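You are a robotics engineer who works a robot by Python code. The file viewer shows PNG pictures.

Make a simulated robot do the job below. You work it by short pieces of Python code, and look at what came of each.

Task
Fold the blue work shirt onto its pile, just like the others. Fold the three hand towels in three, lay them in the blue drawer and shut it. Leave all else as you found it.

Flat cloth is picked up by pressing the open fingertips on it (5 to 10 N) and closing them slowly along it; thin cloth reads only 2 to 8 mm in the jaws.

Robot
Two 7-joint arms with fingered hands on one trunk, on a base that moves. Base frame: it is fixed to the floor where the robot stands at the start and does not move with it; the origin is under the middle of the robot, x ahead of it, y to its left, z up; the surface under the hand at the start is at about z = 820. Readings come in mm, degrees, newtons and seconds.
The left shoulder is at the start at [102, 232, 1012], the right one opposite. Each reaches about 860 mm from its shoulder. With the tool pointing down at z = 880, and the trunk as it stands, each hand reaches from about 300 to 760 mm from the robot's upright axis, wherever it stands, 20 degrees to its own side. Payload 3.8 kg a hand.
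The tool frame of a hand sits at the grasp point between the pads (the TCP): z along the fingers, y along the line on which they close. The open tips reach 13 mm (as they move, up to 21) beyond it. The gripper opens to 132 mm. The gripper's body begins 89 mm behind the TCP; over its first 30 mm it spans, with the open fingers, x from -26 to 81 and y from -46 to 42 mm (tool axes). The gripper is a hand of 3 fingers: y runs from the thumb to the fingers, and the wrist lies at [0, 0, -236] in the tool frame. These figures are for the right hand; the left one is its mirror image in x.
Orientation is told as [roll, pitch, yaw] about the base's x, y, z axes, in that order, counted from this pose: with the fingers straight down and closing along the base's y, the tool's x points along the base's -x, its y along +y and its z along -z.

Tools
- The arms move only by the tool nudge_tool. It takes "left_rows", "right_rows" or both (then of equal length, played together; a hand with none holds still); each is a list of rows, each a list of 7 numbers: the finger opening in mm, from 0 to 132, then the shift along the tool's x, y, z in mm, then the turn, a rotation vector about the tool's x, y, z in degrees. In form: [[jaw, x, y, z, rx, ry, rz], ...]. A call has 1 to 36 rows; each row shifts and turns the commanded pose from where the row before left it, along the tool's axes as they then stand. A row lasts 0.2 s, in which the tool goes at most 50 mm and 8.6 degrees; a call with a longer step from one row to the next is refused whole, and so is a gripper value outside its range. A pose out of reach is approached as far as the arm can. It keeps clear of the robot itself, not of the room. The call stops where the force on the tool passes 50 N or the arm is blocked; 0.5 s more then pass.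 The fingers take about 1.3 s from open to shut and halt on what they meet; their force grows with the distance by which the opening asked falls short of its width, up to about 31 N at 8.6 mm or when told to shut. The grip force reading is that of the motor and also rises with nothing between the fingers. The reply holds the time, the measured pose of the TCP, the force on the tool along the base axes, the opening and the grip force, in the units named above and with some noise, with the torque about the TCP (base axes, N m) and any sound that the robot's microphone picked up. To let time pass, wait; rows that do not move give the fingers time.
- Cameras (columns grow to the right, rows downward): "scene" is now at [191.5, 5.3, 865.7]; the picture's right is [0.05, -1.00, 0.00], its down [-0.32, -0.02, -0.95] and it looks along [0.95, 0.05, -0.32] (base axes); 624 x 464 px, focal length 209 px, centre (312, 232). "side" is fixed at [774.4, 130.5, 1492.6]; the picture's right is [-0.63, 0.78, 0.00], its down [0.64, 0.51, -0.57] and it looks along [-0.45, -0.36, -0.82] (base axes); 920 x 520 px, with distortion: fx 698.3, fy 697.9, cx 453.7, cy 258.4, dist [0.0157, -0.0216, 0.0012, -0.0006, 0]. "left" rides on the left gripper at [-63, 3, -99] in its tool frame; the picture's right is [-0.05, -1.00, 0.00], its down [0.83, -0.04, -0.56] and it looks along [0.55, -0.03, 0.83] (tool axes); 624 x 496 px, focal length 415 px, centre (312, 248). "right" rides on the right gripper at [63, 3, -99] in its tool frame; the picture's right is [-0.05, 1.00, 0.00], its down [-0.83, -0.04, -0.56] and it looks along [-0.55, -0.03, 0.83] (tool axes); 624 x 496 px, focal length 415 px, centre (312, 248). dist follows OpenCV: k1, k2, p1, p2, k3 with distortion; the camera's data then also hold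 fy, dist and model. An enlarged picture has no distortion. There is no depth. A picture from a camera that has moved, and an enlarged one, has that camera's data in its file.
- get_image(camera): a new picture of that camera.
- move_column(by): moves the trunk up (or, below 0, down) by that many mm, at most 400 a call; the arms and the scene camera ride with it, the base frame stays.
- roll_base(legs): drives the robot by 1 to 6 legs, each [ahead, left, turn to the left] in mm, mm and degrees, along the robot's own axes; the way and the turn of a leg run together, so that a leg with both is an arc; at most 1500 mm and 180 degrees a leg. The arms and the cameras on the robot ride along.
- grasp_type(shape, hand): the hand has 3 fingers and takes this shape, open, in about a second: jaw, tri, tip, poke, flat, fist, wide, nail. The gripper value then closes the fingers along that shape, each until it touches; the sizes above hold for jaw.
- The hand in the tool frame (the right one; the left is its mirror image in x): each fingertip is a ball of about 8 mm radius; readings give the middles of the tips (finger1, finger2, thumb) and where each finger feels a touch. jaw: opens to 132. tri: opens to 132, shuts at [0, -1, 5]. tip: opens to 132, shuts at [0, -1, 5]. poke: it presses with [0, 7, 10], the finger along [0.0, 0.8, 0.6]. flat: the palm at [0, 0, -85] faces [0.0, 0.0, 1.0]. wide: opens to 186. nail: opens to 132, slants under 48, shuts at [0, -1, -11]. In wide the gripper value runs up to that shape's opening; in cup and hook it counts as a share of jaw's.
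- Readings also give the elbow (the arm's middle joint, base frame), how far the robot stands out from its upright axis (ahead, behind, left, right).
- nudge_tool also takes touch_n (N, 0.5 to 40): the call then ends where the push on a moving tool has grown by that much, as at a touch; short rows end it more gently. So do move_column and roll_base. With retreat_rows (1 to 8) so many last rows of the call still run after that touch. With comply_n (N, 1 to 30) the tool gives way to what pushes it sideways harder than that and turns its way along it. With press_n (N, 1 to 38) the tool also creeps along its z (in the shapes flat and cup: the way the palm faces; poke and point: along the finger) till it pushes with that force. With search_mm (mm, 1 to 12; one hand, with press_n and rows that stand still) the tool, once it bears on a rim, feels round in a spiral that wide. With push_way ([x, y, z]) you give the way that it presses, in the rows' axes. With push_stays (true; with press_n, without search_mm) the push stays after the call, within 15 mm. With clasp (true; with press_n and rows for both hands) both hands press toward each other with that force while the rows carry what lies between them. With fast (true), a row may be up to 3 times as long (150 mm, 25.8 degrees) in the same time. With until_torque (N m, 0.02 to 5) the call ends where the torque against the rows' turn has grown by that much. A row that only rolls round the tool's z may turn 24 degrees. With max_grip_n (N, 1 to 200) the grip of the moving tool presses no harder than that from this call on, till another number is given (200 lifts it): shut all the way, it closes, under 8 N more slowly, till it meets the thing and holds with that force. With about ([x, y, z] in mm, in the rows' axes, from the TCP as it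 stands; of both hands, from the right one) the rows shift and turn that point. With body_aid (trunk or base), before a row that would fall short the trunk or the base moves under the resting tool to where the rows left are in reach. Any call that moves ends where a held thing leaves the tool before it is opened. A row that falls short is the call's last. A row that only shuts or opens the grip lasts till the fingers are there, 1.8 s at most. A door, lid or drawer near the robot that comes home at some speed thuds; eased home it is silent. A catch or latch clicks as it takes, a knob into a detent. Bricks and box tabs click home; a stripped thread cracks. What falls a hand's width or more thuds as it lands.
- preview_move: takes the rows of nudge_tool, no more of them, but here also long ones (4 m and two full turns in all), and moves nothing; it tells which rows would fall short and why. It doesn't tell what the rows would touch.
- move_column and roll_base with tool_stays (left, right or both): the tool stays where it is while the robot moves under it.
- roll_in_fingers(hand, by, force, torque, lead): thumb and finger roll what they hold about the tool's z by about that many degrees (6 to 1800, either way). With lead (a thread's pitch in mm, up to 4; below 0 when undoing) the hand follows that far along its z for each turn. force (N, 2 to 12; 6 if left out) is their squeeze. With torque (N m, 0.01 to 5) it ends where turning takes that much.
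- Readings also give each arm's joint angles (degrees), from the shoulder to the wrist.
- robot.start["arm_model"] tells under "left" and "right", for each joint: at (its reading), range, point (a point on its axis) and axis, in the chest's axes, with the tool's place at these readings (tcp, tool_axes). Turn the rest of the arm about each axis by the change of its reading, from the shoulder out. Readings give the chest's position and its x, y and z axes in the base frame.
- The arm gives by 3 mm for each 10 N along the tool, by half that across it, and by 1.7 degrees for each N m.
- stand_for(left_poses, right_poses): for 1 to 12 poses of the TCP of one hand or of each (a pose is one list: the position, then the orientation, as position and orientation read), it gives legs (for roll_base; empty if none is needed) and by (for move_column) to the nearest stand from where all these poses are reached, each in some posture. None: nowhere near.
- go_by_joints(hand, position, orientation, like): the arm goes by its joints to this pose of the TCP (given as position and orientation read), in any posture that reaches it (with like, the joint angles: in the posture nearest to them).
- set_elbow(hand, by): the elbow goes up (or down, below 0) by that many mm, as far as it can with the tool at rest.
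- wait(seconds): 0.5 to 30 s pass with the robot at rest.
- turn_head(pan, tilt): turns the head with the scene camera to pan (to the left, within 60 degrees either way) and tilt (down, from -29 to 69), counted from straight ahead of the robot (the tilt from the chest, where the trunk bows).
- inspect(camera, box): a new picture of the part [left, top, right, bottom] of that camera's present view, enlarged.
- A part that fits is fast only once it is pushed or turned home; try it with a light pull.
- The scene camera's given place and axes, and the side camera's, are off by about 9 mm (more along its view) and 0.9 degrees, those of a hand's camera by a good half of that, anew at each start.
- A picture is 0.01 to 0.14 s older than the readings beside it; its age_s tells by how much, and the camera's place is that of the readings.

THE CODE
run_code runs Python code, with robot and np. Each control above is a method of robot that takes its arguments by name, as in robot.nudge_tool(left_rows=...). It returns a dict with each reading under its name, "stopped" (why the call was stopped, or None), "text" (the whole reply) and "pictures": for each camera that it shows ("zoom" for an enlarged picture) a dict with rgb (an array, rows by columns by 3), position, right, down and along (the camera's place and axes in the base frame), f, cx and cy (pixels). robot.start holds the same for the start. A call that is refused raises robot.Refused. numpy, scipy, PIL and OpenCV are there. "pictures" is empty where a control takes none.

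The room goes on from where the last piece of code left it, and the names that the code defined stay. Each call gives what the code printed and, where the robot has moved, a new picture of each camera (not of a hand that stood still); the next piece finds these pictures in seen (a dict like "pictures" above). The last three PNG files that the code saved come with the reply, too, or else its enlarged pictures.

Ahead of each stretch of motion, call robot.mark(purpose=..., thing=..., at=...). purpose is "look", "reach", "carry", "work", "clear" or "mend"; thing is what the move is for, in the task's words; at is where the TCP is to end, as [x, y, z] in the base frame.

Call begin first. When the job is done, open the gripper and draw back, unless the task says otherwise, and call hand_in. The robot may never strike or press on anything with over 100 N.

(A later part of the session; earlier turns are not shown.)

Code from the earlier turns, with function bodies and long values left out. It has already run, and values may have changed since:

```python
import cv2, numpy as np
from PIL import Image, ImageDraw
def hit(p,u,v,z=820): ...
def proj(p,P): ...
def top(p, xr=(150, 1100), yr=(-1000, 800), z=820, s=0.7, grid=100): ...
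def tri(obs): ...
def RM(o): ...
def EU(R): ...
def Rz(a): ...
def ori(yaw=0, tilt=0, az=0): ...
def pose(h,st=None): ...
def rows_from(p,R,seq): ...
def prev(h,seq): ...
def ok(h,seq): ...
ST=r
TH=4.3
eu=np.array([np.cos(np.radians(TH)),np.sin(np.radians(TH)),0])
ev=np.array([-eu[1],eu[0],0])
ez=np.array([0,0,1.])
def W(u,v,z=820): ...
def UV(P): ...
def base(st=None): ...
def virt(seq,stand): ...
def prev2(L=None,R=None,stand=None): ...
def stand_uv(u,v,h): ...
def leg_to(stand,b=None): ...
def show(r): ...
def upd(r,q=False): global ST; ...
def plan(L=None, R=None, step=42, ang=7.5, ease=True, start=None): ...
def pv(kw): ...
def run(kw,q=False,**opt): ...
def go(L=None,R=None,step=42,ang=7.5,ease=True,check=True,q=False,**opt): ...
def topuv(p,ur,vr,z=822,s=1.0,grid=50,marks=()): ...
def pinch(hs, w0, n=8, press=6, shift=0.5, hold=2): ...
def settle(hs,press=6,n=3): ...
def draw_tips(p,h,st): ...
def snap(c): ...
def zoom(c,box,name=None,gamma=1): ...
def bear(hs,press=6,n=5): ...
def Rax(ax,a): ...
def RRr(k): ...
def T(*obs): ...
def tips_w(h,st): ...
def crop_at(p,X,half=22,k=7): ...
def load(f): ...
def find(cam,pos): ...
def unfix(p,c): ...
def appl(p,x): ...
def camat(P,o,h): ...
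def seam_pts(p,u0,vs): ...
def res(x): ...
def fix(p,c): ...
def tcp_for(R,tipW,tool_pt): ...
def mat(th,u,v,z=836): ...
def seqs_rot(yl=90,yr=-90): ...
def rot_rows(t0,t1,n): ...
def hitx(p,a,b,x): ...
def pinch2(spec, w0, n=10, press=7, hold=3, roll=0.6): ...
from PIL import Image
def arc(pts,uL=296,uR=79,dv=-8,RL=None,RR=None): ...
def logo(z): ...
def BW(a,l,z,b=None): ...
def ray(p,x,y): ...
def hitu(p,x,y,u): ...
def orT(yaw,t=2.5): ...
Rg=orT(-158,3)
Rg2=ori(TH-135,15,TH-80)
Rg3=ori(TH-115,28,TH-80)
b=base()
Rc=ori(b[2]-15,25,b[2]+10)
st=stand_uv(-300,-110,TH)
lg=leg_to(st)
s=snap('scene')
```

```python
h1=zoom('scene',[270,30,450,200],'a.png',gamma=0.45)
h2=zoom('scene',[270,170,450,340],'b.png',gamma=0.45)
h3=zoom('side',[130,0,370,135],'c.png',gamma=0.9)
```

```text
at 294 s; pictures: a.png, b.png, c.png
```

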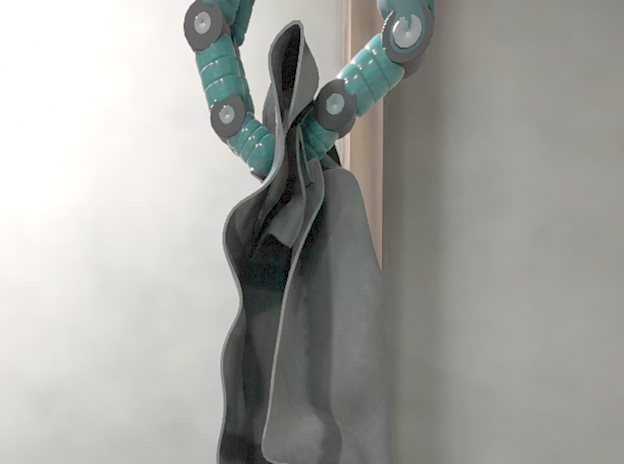

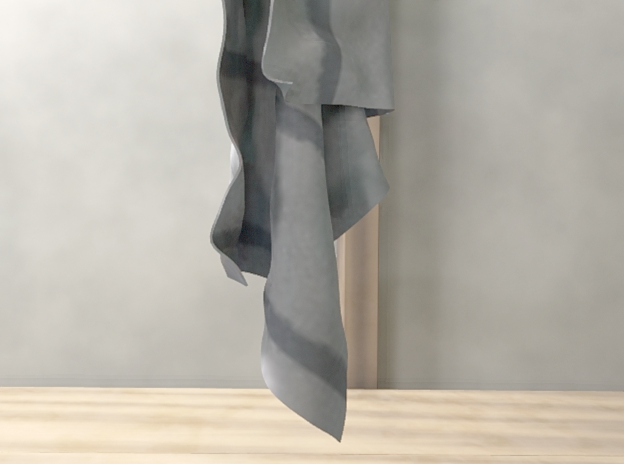

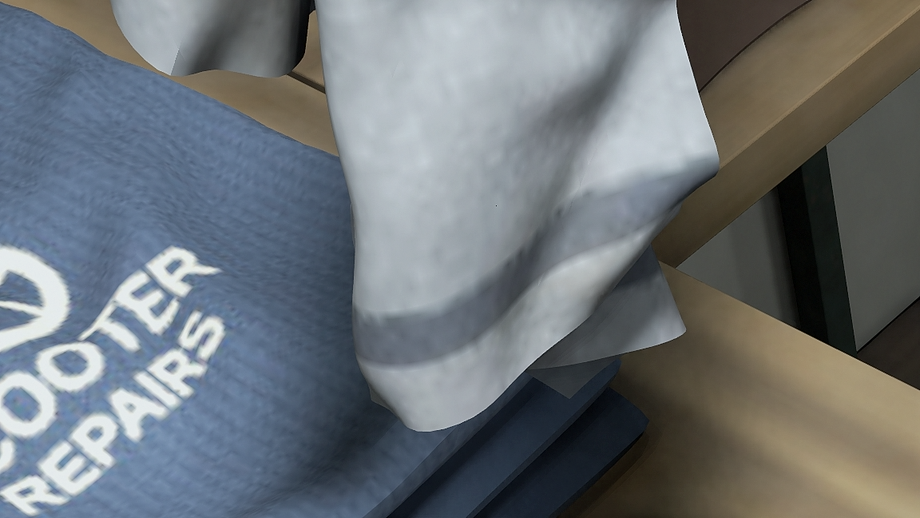

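```python
def D(u,v,z): return u*eu+v*ev+z*ez
def frame(z,x=None,y=None):
    z=np.array(z,float); z/=np.linalg.norm(z)
    if x is not None:
        x=np.array(x,float); x=x-z*(x@z); x/=np.linalg.norm(x); y=np.cross(z,x)
    else:
        y=np.array(y,float); y=y-z*(y@z); y/=np.linalg.norm(y); x=np.cross(y,z)
    return np.stack([x,y,z],1)
def dirn(az,el=0):
    a,e=np.radians(az),np.radians(el); return D(np.cos(a)*np.cos(e),np.sin(a)*np.cos(e),np.sin(e))
RLh=frame(dirn(-70,-5),x=-ez)
P=W(100,-25,1165)
print(prev2([(P,RLh,44),(W(140,-150,1160),RLh,44)],None))
robot.mark(purpose="reach",thing="hand towel (grey)",at=[float(x) for x in W(140,-150,1165)])
go(L=[(P,RLh,44)])
l1=zoom('left',[0,0,624,496],'a.png',gamma=0.6)
h2=zoom('scene',[270,120,450,290],'b.png',gamma=0.45)
```

```text
every row is in reach
left uv [  99.1  -24.  1165.4] xyz [368.6, -187.5, 1165.4] o [-1.1, -85.2, -64.5] F [1.2, 0.0, 0.5] open 43.7 g 0.0
right uv [ 183. -161. 1309.] xyz [462.6, -317.8, 1309.0] o [11.0, -22.7, -13.1] F [-0.6, 0.3, -0.6] open 9.3 g 31.0
t 297.7 base [-23.0, -295.4, 4.3] stopped None ["left joints allow a turn about the tool's z of: [60.0, -360.0]"]
at 298 s; pictures: scene, left, side, a.png, b.png
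```

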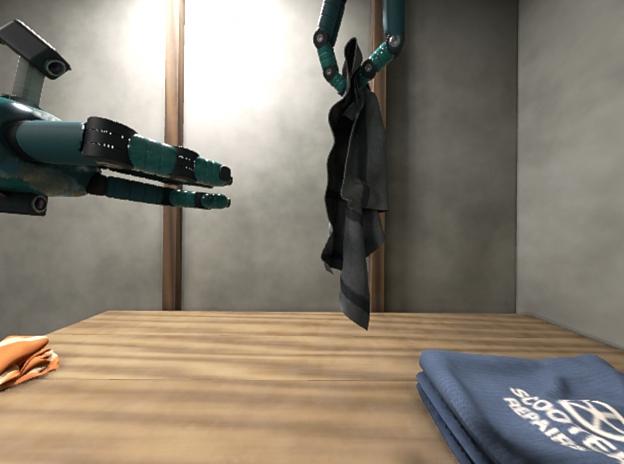

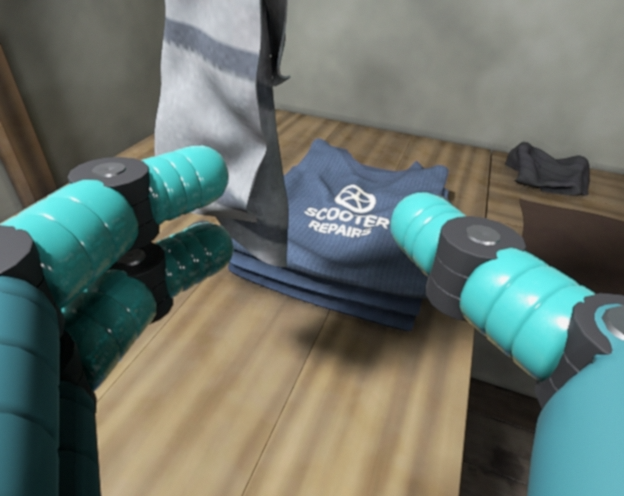

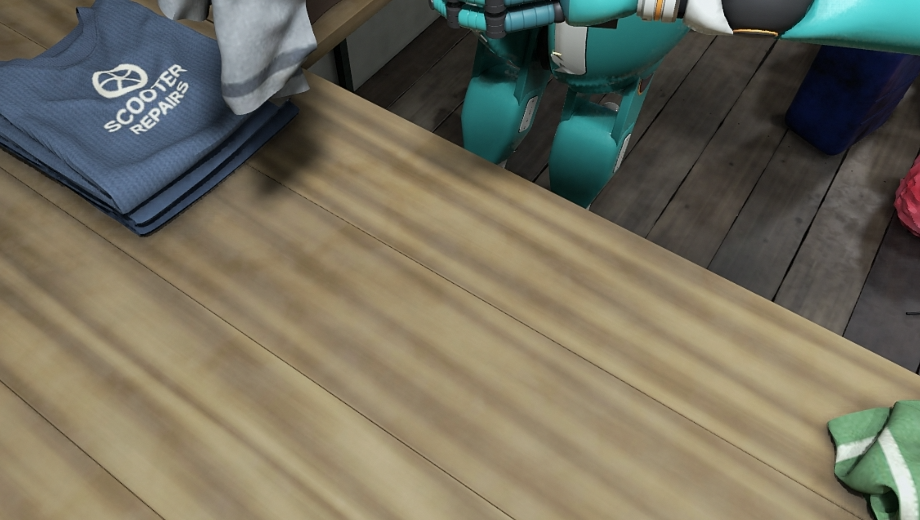

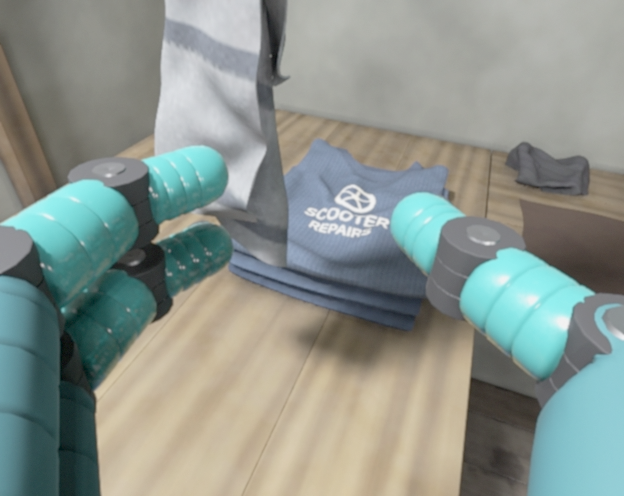

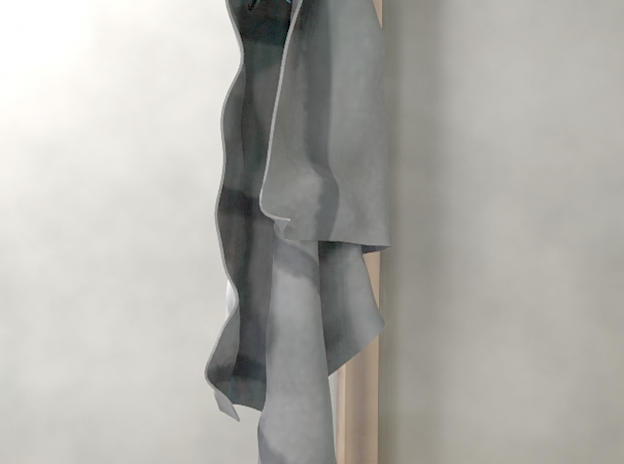

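```python
l2=zoom('left',[180,0,380,160],'a.png',gamma=0.55)
h4=zoom('scene',[320,165,400,225],'b.png',gamma=0.4)
hs=snap('scene')
print('R',T((l1,290,77),(h2,291,219)))
print('P',T((l1,247,210),(h2,239,420)))
print('Q',T((l1,286,267),(hs,367.5,330.5)))
```

```text
R (array([ 161.6, -160.5, 1161.8]), array([1., 1.]))
P (array([ 183.7, -141.6, 1073.4]), array([5.6, 5.6]))
Q (array([ 170.7, -179.9, 1001.7]), array([1.6, 1.6]))
at 298 s; pictures: a.png, b.png
```

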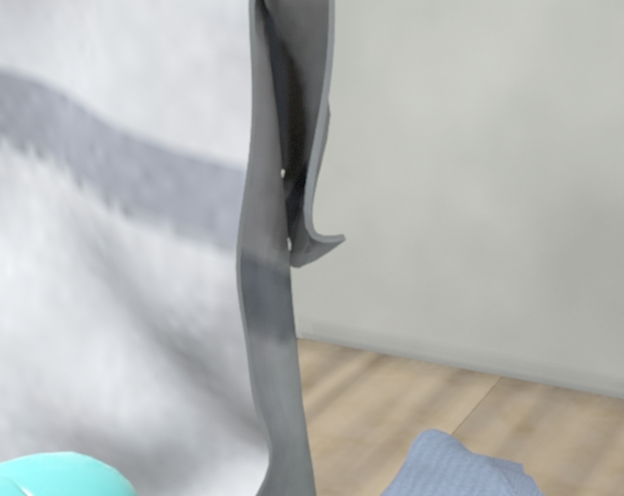

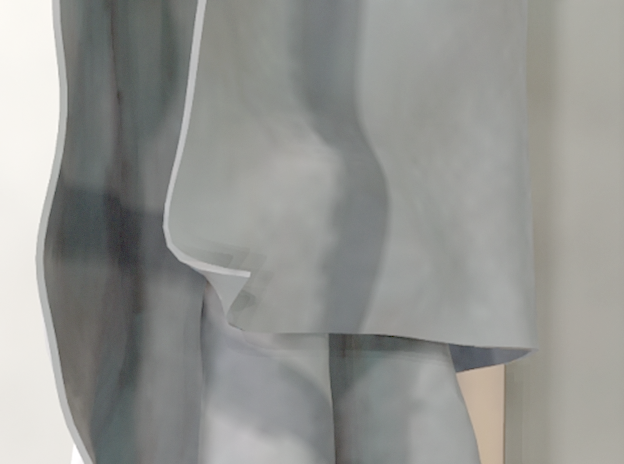

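```python
def curve3(p1,c1,p2,c2,n=200):
    c2=np.array(c2,float); s=np.r_[0,np.cumsum(np.linalg.norm(np.diff(c2,axis=0),axis=1))]; t=np.linspace(0,s[-1],n)
    C=np.stack([np.interp(t,s,c2[:,0]),np.interp(t,s,c2[:,1])],1); out=[]
    for a in c1:
        best=min((T((p1,)+tuple(a),(p2,)+tuple(b)) for b in C),key=lambda r:r[1].max())
        out.append(np.r_[best[0],best[1].max()])
    return np.round(np.array(out),1)
print(curve3(l2,[(331,10),(329,70),(320,140),(310,205),(318,236)],h4,[(203,0),(195,80),(180,160),(167,230),(180,258),(215,272),(250,275)]))
print(curve3(l2,[(252,10),(250,100),(243,200),(240,270),(250,370)],h4,[(55,0),(63,80),(55,170),(41,240),(45,310),(65,400),(92,460)]))
```

```text
[[ 160.4 -152.5 1199.4    0. ]
 [ 160.3 -151.5 1191.2    0. ]
 [ 161.  -149.7 1181.2    0. ]
 [ 162.1 -147.9 1171.4    0. ]
 [ 160.2 -147.1 1166.9    0. ]]
[[ 1.6330e+02 -1.3050e+02  1.2018e+03  1.0000e-01]
 [ 1.6450e+02 -1.3130e+02  1.1898e+03  0.0000e+00]
 [ 1.6530e+02 -1.2980e+02  1.1760e+03  1.0000e-01]
 [ 1.6530e+02 -1.2790e+02  1.1659e+03  1.0000e-01]
 [ 1.6510e+02 -1.2980e+02  1.1488e+03  0.0000e+00]]
at 298 s; pictures: none, as the robot has not moved
```

```python
def edge_target(az,el,G,zc,w,depth,hem):
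    d=dirn(az); lat=dirn(az+90)
    c=W(G[0],G[1],zc)-lat*(w/2+8)
    c=c+d*((W(hem[0],hem[1],zc)-c)@d+depth)
    return c,frame(dirn(az,el),x=-ez)
for az in (-30,-38,-45):
    c,Rl=edge_target(az,-5,(163,-140),1179,22,16,(161,-149))
    print(az,np.round(UV(c)),prev2([(c-55*Rl[:,2],Rl,22),(c,Rl,22)],None))
```

```text
-30 [ 170. -166. 1179.] left hand would fall short: row 1, 2 (row 1: joint 4 at its end (1 is at the shoulder); short by 80.0 mm and 27.0 degrees; another posture of the arm reaches the last pose; with body_aid the robot looks for a place from which the rows are in reach)
-38 [ 167. -167. 1179.] left hand would fall short: row 1, 2 (row 1: the arm would meet the robot's body; short by 36.0 mm and 10.0 degrees; another posture of the arm reaches the last pose; with body_aid the robot looks for a place from which the rows are in reach)
-45 [ 164. -168. 1179.] every row is in reach
at 298 s; pictures: scene, side
```

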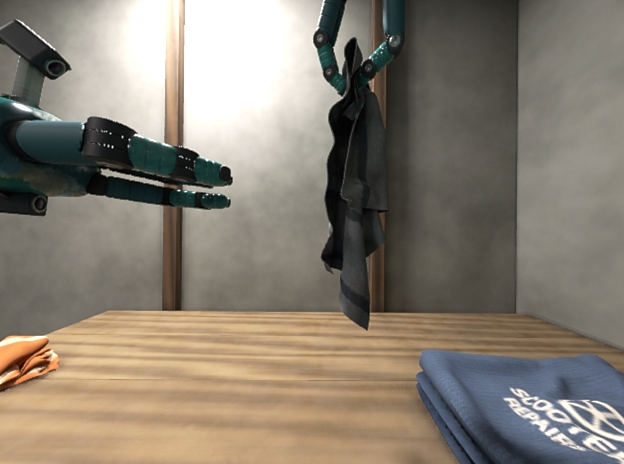

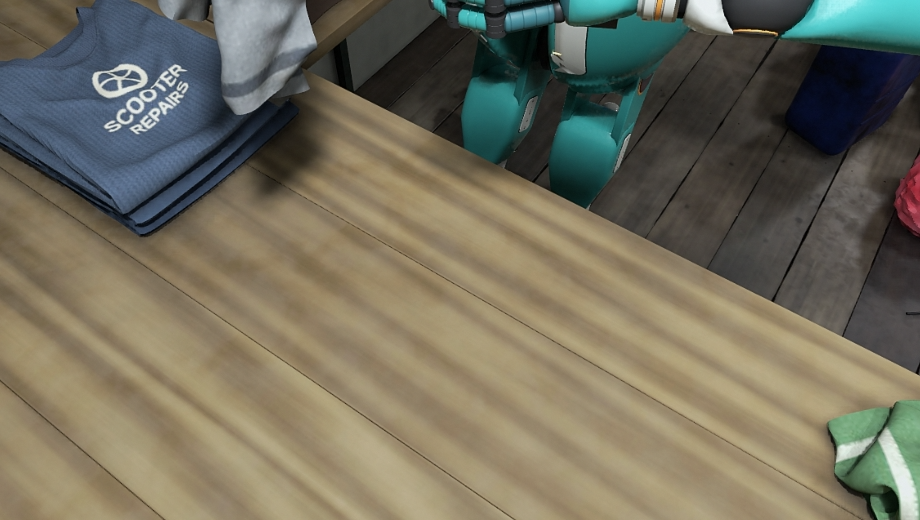

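```python
c,Rl=edge_target(-45,-5,(162.5,-141),1179,22,15,(161,-149))
go(L=[(c-75*Rl[:,2],Rl,22),(c-50*Rl[:,2],Rl,22)],step=30)
def tipmarks(h,cam,shift,name,gamma=0.55,box=None):
    p=zoom(cam,box or [0,0,624,496],'x.png',gamma=gamma); im=Image.open('x.png').convert('RGB'); d=ImageDraw.Draw(im)
    for t in tips_w(h,ST):
        q=proj(p,t+shift); r=8*p['f']/q[2]; d.ellipse([q[0]-r,q[1]-r,q[0]+r,q[1]+r],outline=(255,0,0))
    im.save(name); return p
l3=tipmarks('left','left',32*Rl[:,2],'a.png')
h5=tipmarks('left','scene',32*Rl[:,2],'b.png',0.45,[270,130,430,250])
```

```text
NOT MOVED: left hand would fall short: row 3, 4 (row 3: joint 4, 7 at its end (1 is at the shoulder); short by 27.0 mm and 8.0 degrees; another posture of the arm reaches the last pose; with body_aid the robot looks for a place from which the rows are in reach)
Traceback (most recent call last):
  File "code141", line 3, in <module>
    go(L=[(c-75*Rl[:,2],Rl,22),(c-50*Rl[:,2],Rl,22)],step=30)
    ~~^^^^^^^^^^^^^^^^^^^^^^^^^^^^^^^^^^^^^^^^^^^^^^^^^^^^^^^
  File "code15", line 63, in go
    if not t.startswith('every'): print('NOT MOVED:',t); raise RuntimeError('reach')
                                                         ^^^^^^^^^^^^^^^^^^^^^^^^^^^
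RuntimeError: reach
at 298 s; pictures: scene, side
```

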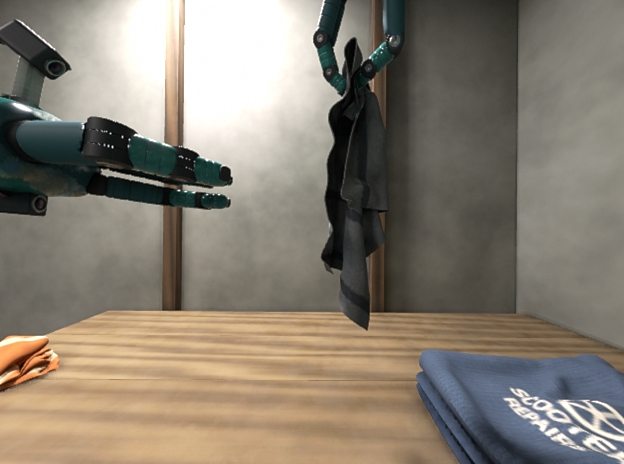

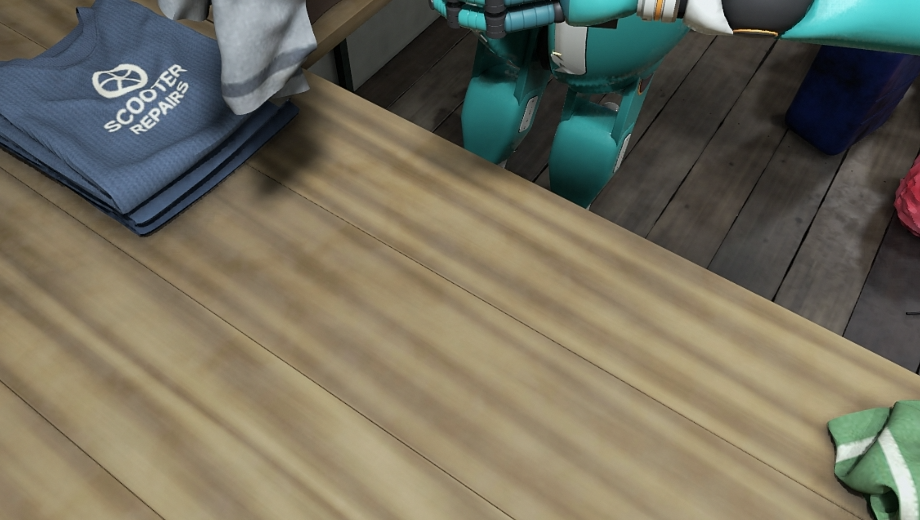

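```python
def tipmarks(h,cam,shift,name,gamma=0.55,box=None):
    p=zoom(cam,box or [0,0,624,496],'x.png',gamma=gamma); im=Image.open('x.png').convert('RGB'); d=ImageDraw.Draw(im)
    for t in tips_w(h,ST):
        q=proj(p,t+shift); r=8*p['f']/q[2]; d.ellipse([q[0]-r,q[1]-r,q[0]+r,q[1]+r],outline=(255,0,0))
    im.save(name); return p
c,Rl=edge_target(-47,-5,(162.5,-141),1179,22,15,(161,-149))
Rm=frame(dirn(-58,-5),x=-ez)
go(L=[(W(116,-100,1176),Rm,26),(c-46*Rl[:,2],Rl,22)],step=30)
l3=tipmarks('left','left',30*Rl[:,2],'a.png')
h5=tipmarks('left','scene',30*Rl[:,2],'b.png',0.45,[270,130,430,250])
```

```text
left uv [ 133.  -136.6 1182.3] xyz [410.9, -297.2, 1182.3] o [1.2, -84.6, -43.9] F [0.3, -0.5, -0.5] open 21.9 g 0.0
right uv [ 183.2 -160.9 1308.8] xyz [462.7, -317.7, 1308.8] o [10.9, -22.5, -13.1] F [-0.4, -0.5, -0.3] open 9.3 g 30.9
t 299.4 base [-23.0, -295.4, 4.3] stopped None ["left joints allow a turn about the tool's z of: [70.0, -350.0]"]
at 300 s; pictures: scene, left, side, a.png, x.png, b.png
```

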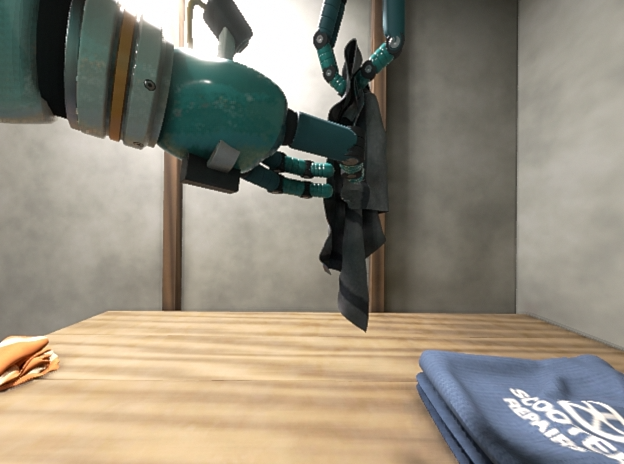

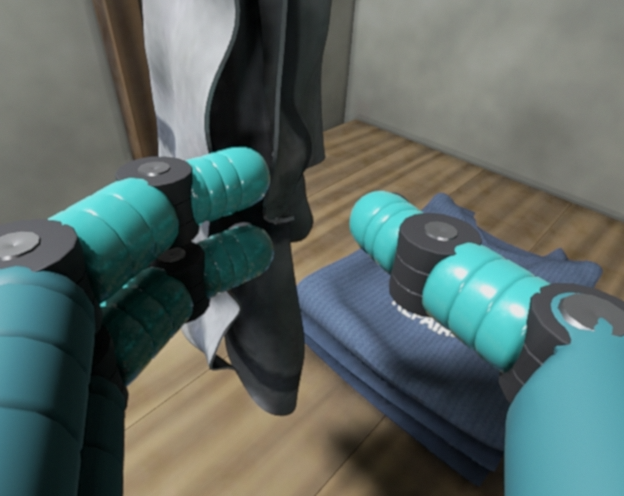

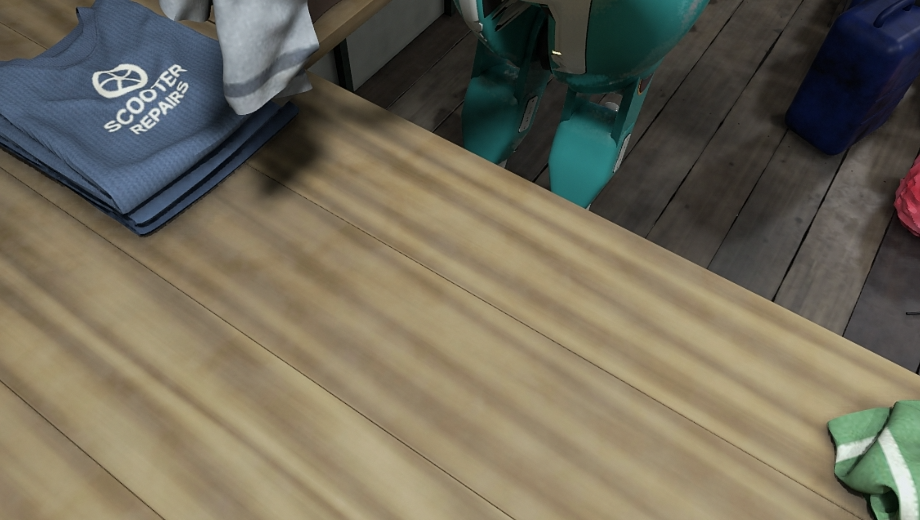

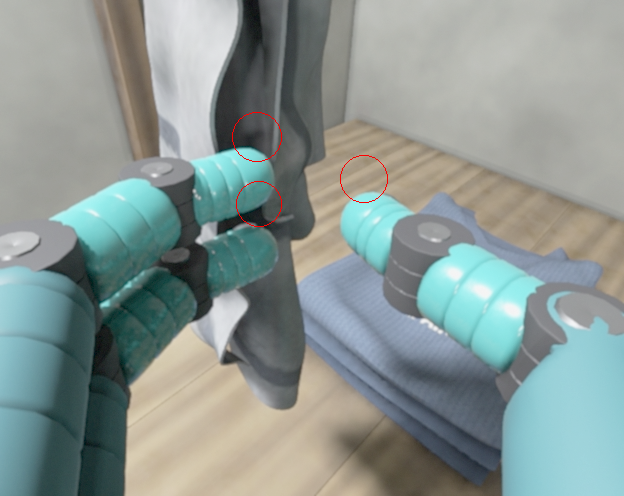

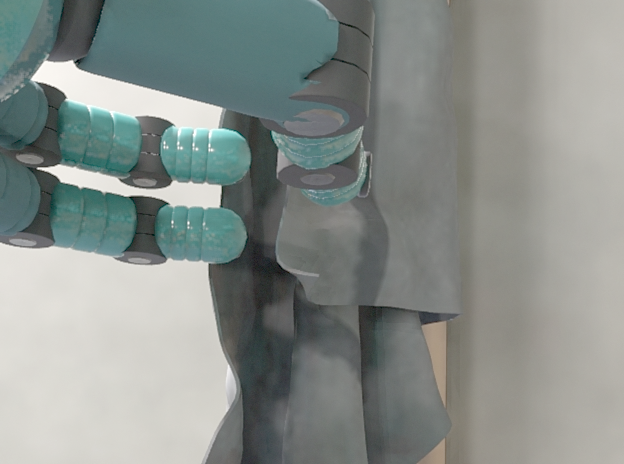

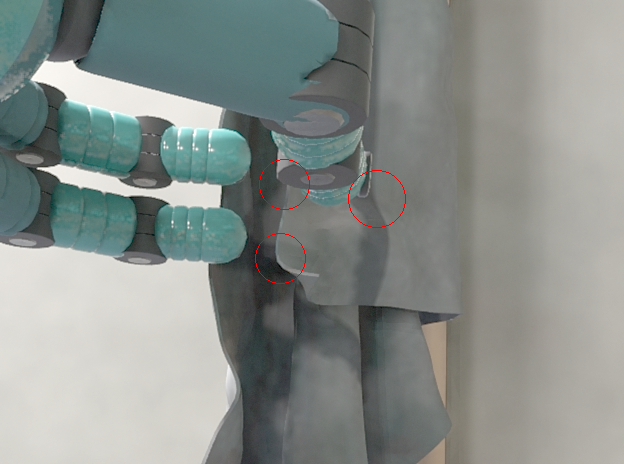

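```python
c2=c+2.5*Rl[:,1]
go(L=[(c2-24*Rl[:,2],Rl,22),(c2+1*Rl[:,2],Rl,22)],step=12,q=True)
l3=zoom('left',[120,40,520,360],'a.png',gamma=0.55)
h5=zoom('scene',[280,130,440,250],'b.png',gamma=0.45)
```

```text
at 302 s; pictures: scene, left, side, a.png, b.png
```

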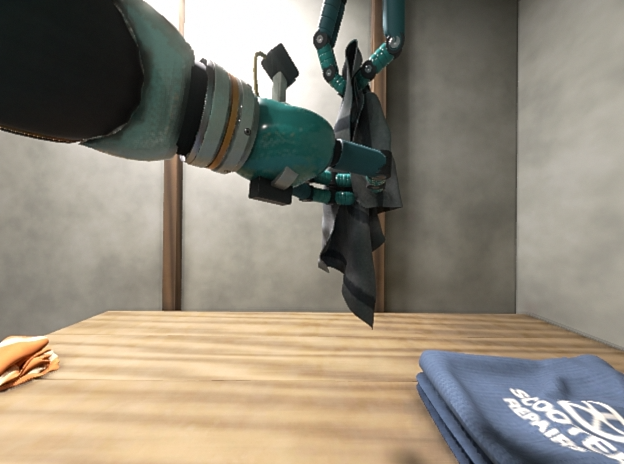

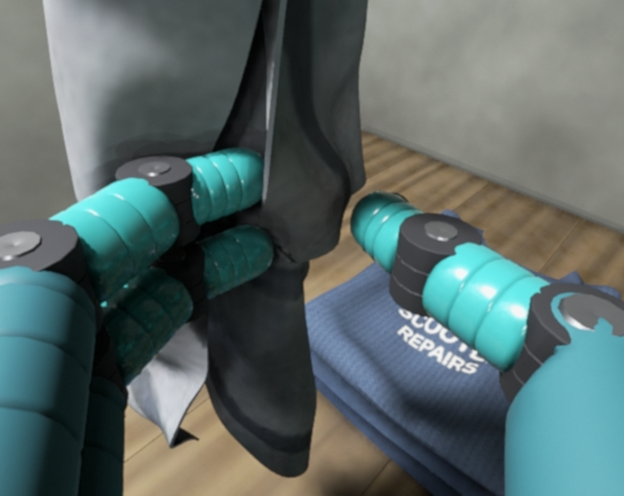

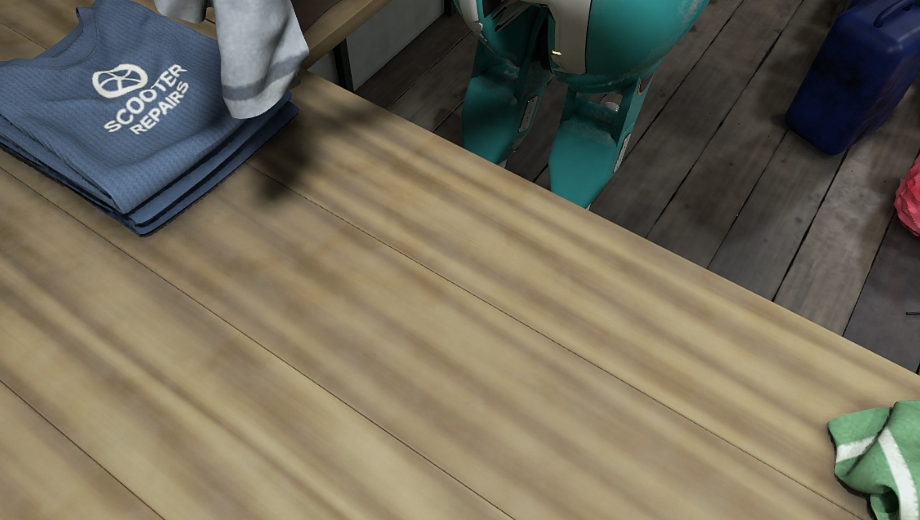

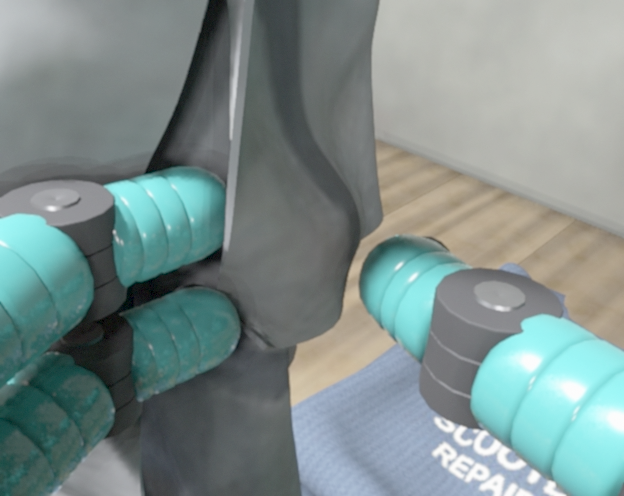

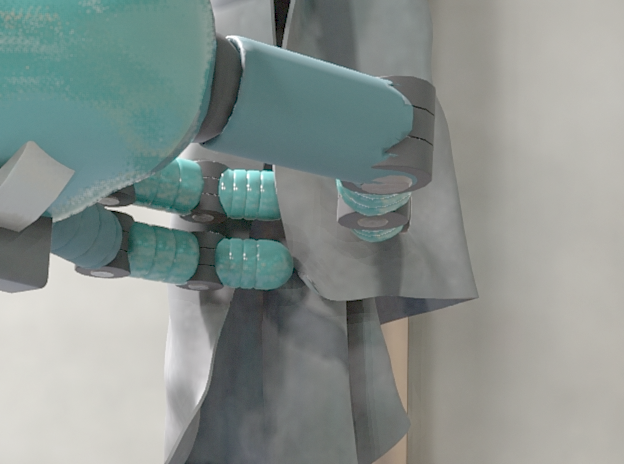

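```python
go(L=[(c2-9*Rl[:,2]+5*Rl[:,1],Rl,22),(c2-5*Rl[:,2]+10*Rl[:,1],Rl,22),(c2+7*Rl[:,2]+11*Rl[:,1],Rl,22)],step=8,q=True)
l3=zoom('left',[120,40,520,360],'a.png',gamma=0.55)
h5=zoom('scene',[280,130,440,250],'b.png',gamma=0.45)
```

```text
at 305 s; pictures: scene, left, side, a.png, b.png
```

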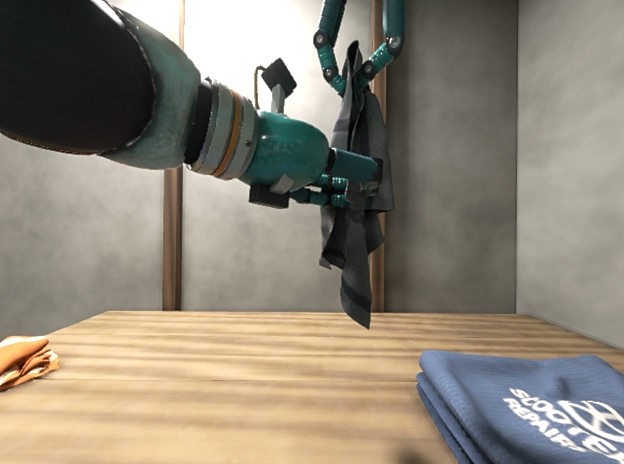

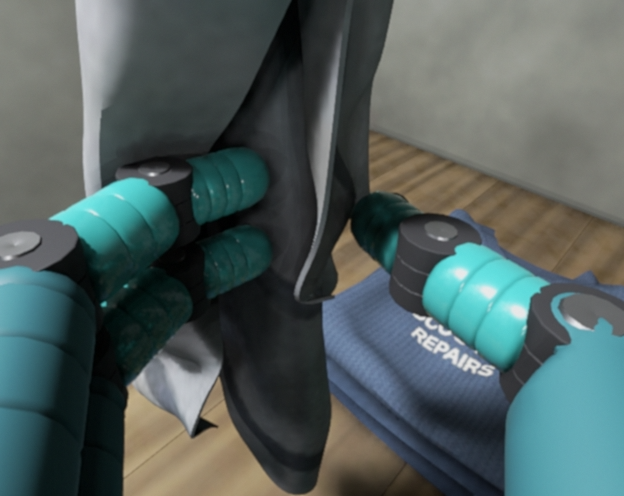

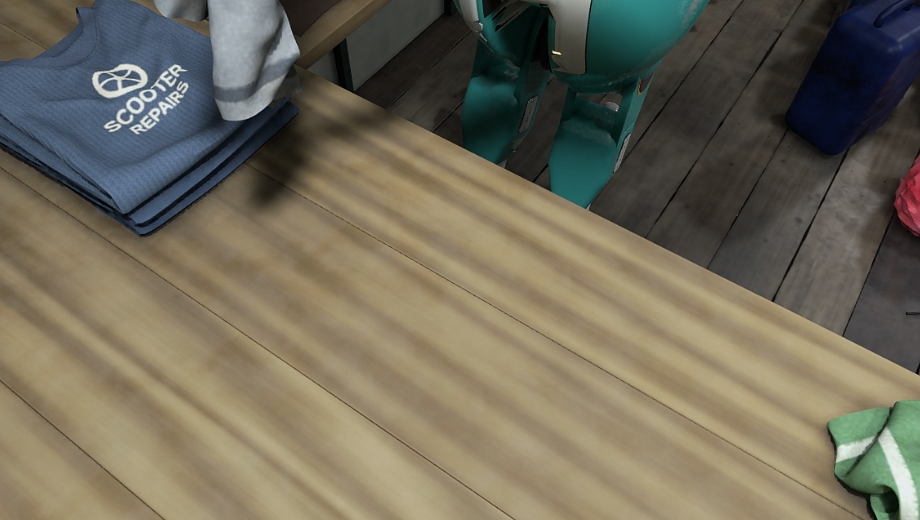

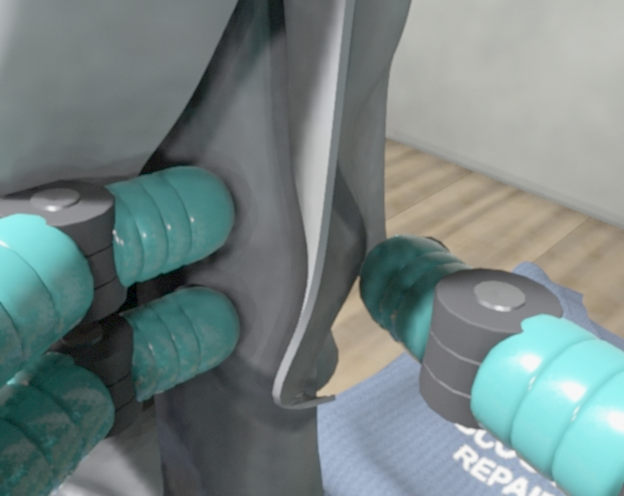

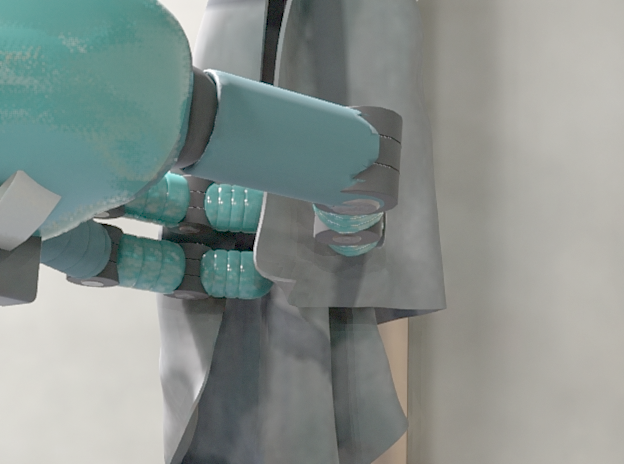

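```python
rows=[[15,0,0,-2,0,0,0],[8,0,0,-2,0,0,0],[0,0,0,0,0,0,0],[0,0,0,0,0,0,0],[0,0,0,0,0,0,0]]
r=run({'left_rows':rows},max_grip_n=15); print(r['left_fingertips'],r.get('left_touch'))
l3=zoom('left',[120,40,520,360],'a.png',gamma=0.55)
h5=zoom('scene',[280,130,440,250],'b.png',gamma=0.45)
```

```text
left uv [ 174.3 -161.2 1178. ] xyz [453.9, -318.7, 1178.0] o [3.3, -85.1, -45.9] F [1.0, -0.6, 0.7] open 6.7 g 15.0
right uv [ 183.2 -161.  1308.7] xyz [462.8, -317.8, 1308.7] o [11.0, -22.5, -13.1] F [-0.3, 0.4, -0.2] open 9.3 g 31.4
t 306.8 base [-23.0, -295.4, 4.3] stopped None ["left joints allow a turn about the tool's z of: [70.0, -330.0]"]
[[-12.1, 8.7, 4.1], [12.5, 7.3, 3.6], [0.8, -6.3, 1.8]] None
at 307 s; pictures: scene, left, side, a.png, b.png
```

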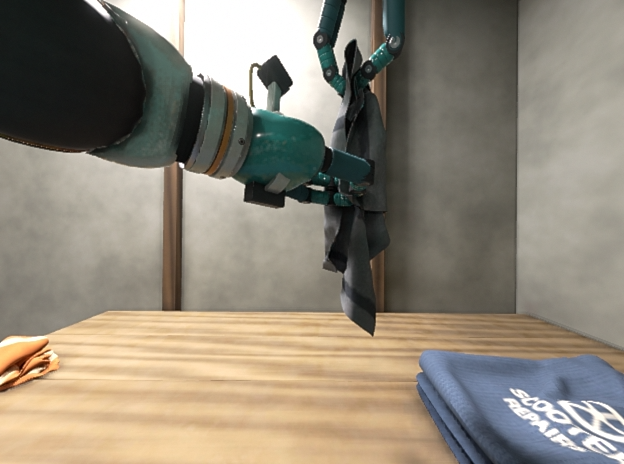

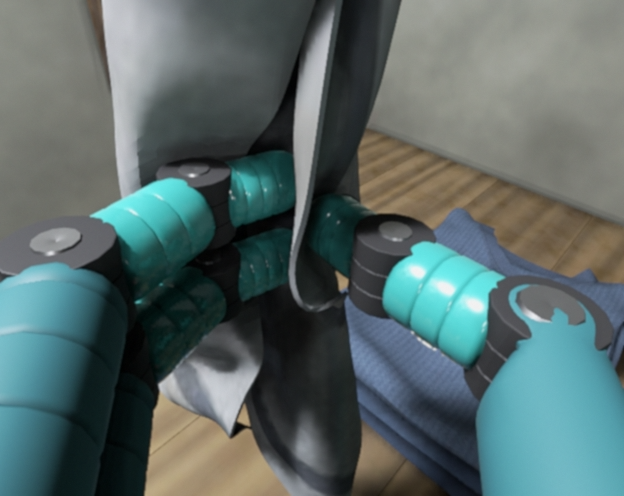

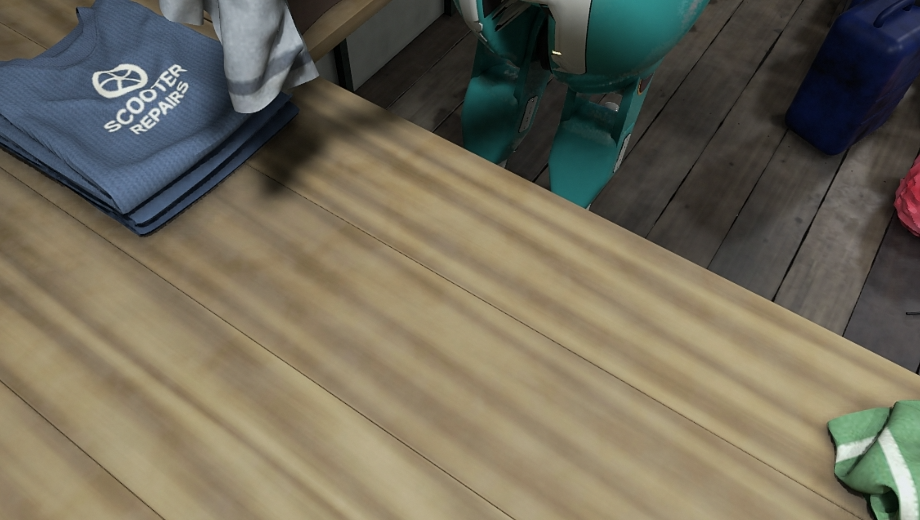

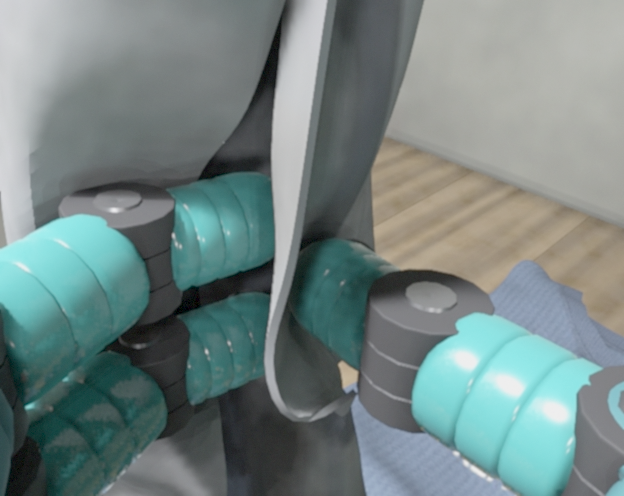

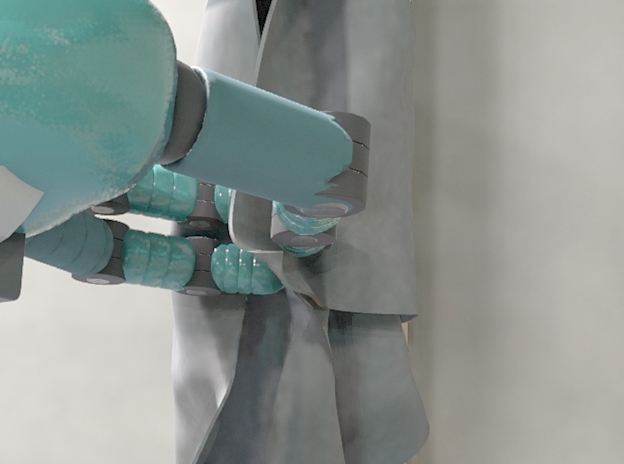

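```python
RL1=frame(dirn(-70,-35),x=D(-0.2,0.5,-1))
pR,RR0=pose('right')
robot.mark(purpose="work",thing="hand towel (grey)",at=[float(x) for x in W(175,-70,1255)])
go(L=[(W(168,-115,1205),frame(dirn(-58,-18),x=-ez),0),(W(175,-70,1255),frame(dirn(-75,-38),x=-ez),0)],R=[(W(186,-178,1285),RR0,0),(W(190,-188,1255),RR0,0)],step=25)
h5=zoom('scene',[200,30,480,370],'b.png',gamma=0.45)
l3=zoom('left',[0,0,624,496],'a.png',gamma=0.55)
```

```text
left uv [ 175.2  -70.4 1254.8] xyz [448.0, -228.1, 1254.8] o [0.2, -51.9, -70.7] F [1.2, -3.0, -0.8] open 2.4 g 14.8
right uv [ 188.6 -184.  1256.4] xyz [469.9, -340.3, 1256.4] o [11.2, -22.5, -13.0] F [0.0, 2.5, 0.3] open 9.2 g 30.8
t 308.9 base [-23.0, -295.4, 4.3] stopped None ["left joints allow a turn about the tool's z of: [60.0, -340.0]", "right joints allow a turn about the tool's z of: [180.0, -160.0]"]
at 309 s; pictures: scene, right, left, side, b.png, a.png
```

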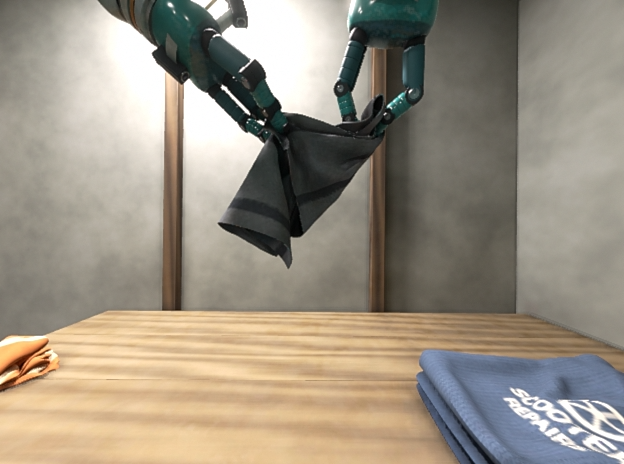

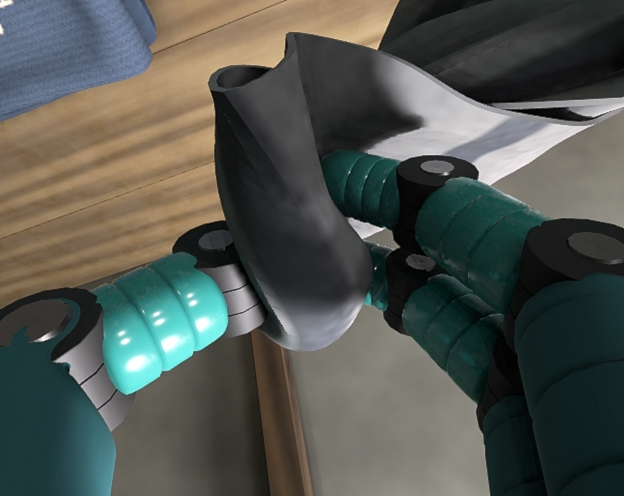

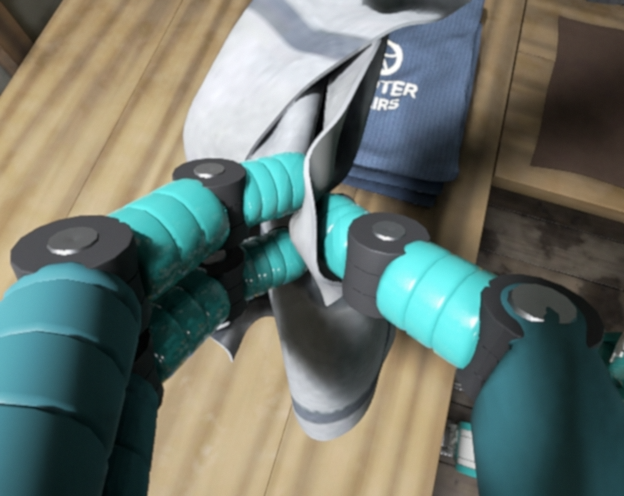

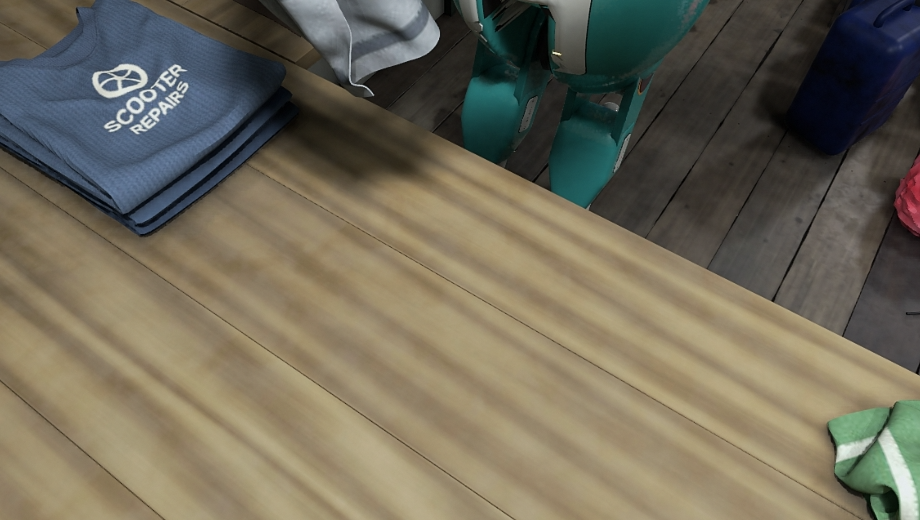

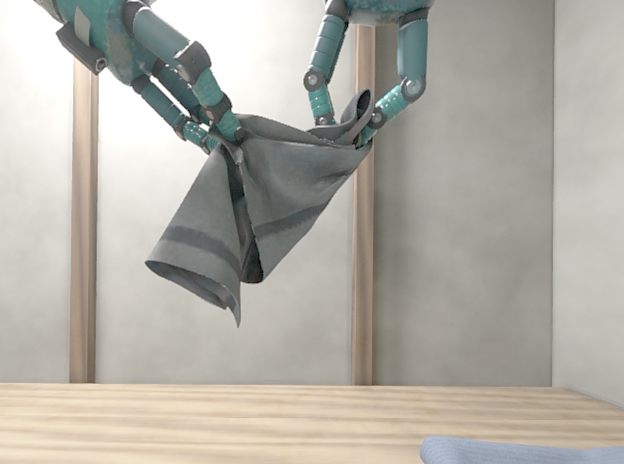

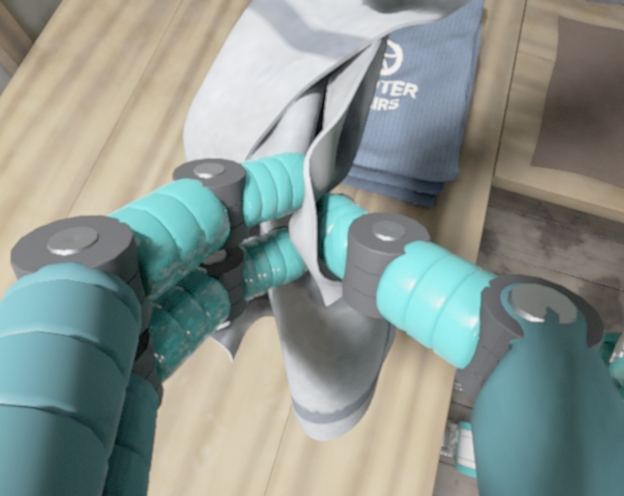

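```python
zoom('scene',[240,95,340,170],'a.png',gamma=0.4)
zoom('left',[220,110,420,330],'b.png',gamma=0.9)
print(ST['left_fingertips'])
```

```text
[[-12.0, 6.3, 3.8], [12.3, 7.3, 3.8], [-0.5, -4.9, 1.3]]
at 310 s; pictures: a.png, b.png
```

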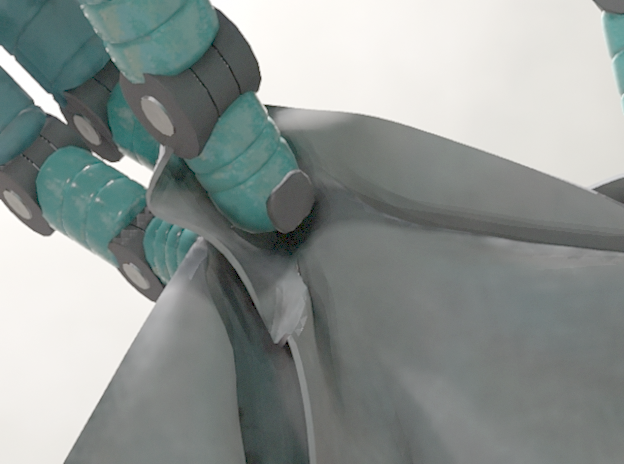

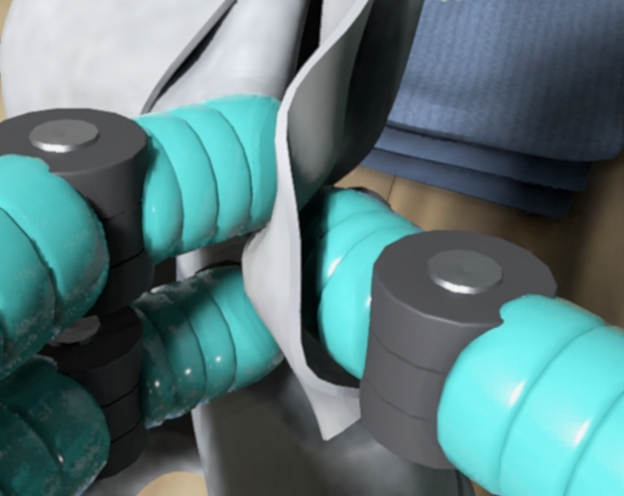

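```python
robot.mark(purpose="mend",thing="hand towel (grey)",at=[float(x) for x in W(174,-64,1259)])
rows=[[0,0,0,0,0,0,0],[0,0,0,0,0,0,0],[0,0,0,-2,0,0,0],[0,0,0,-2,0,0,0],[0,0,0,0,0,0,0]]
r=run({'left_rows':rows},max_grip_n=2); print(r['left_fingertips'])
zoom('scene',[200,70,400,290],'a.png',gamma=0.4)
zoom('left',[220,110,420,330],'b.png',gamma=0.9)
```

```text
left uv [ 173.2  -67.2 1257.1] xyz [445.7, -225.0, 1257.1] o [0.3, -52.2, -70.8] F [0.3, -1.8, -0.9] open 0.1 g 2.2
right uv [ 189.8 -187.6 1255.9] xyz [471.3, -343.8, 1255.9] o [11.0, -22.6, -13.1] F [-0.6, 1.3, 0.1] open 9.2 g 31.4
t 311.7 base [-23.0, -295.4, 4.3] stopped None ["left joints allow a turn about the tool's z of: [60.0, -340.0]"]
[[-12.2, 6.7, 5.1], [12.1, 7.4, 4.5], [-0.1, -6.6, 4.1]]
at 312 s; pictures: scene, left, side, a.png, b.png
```

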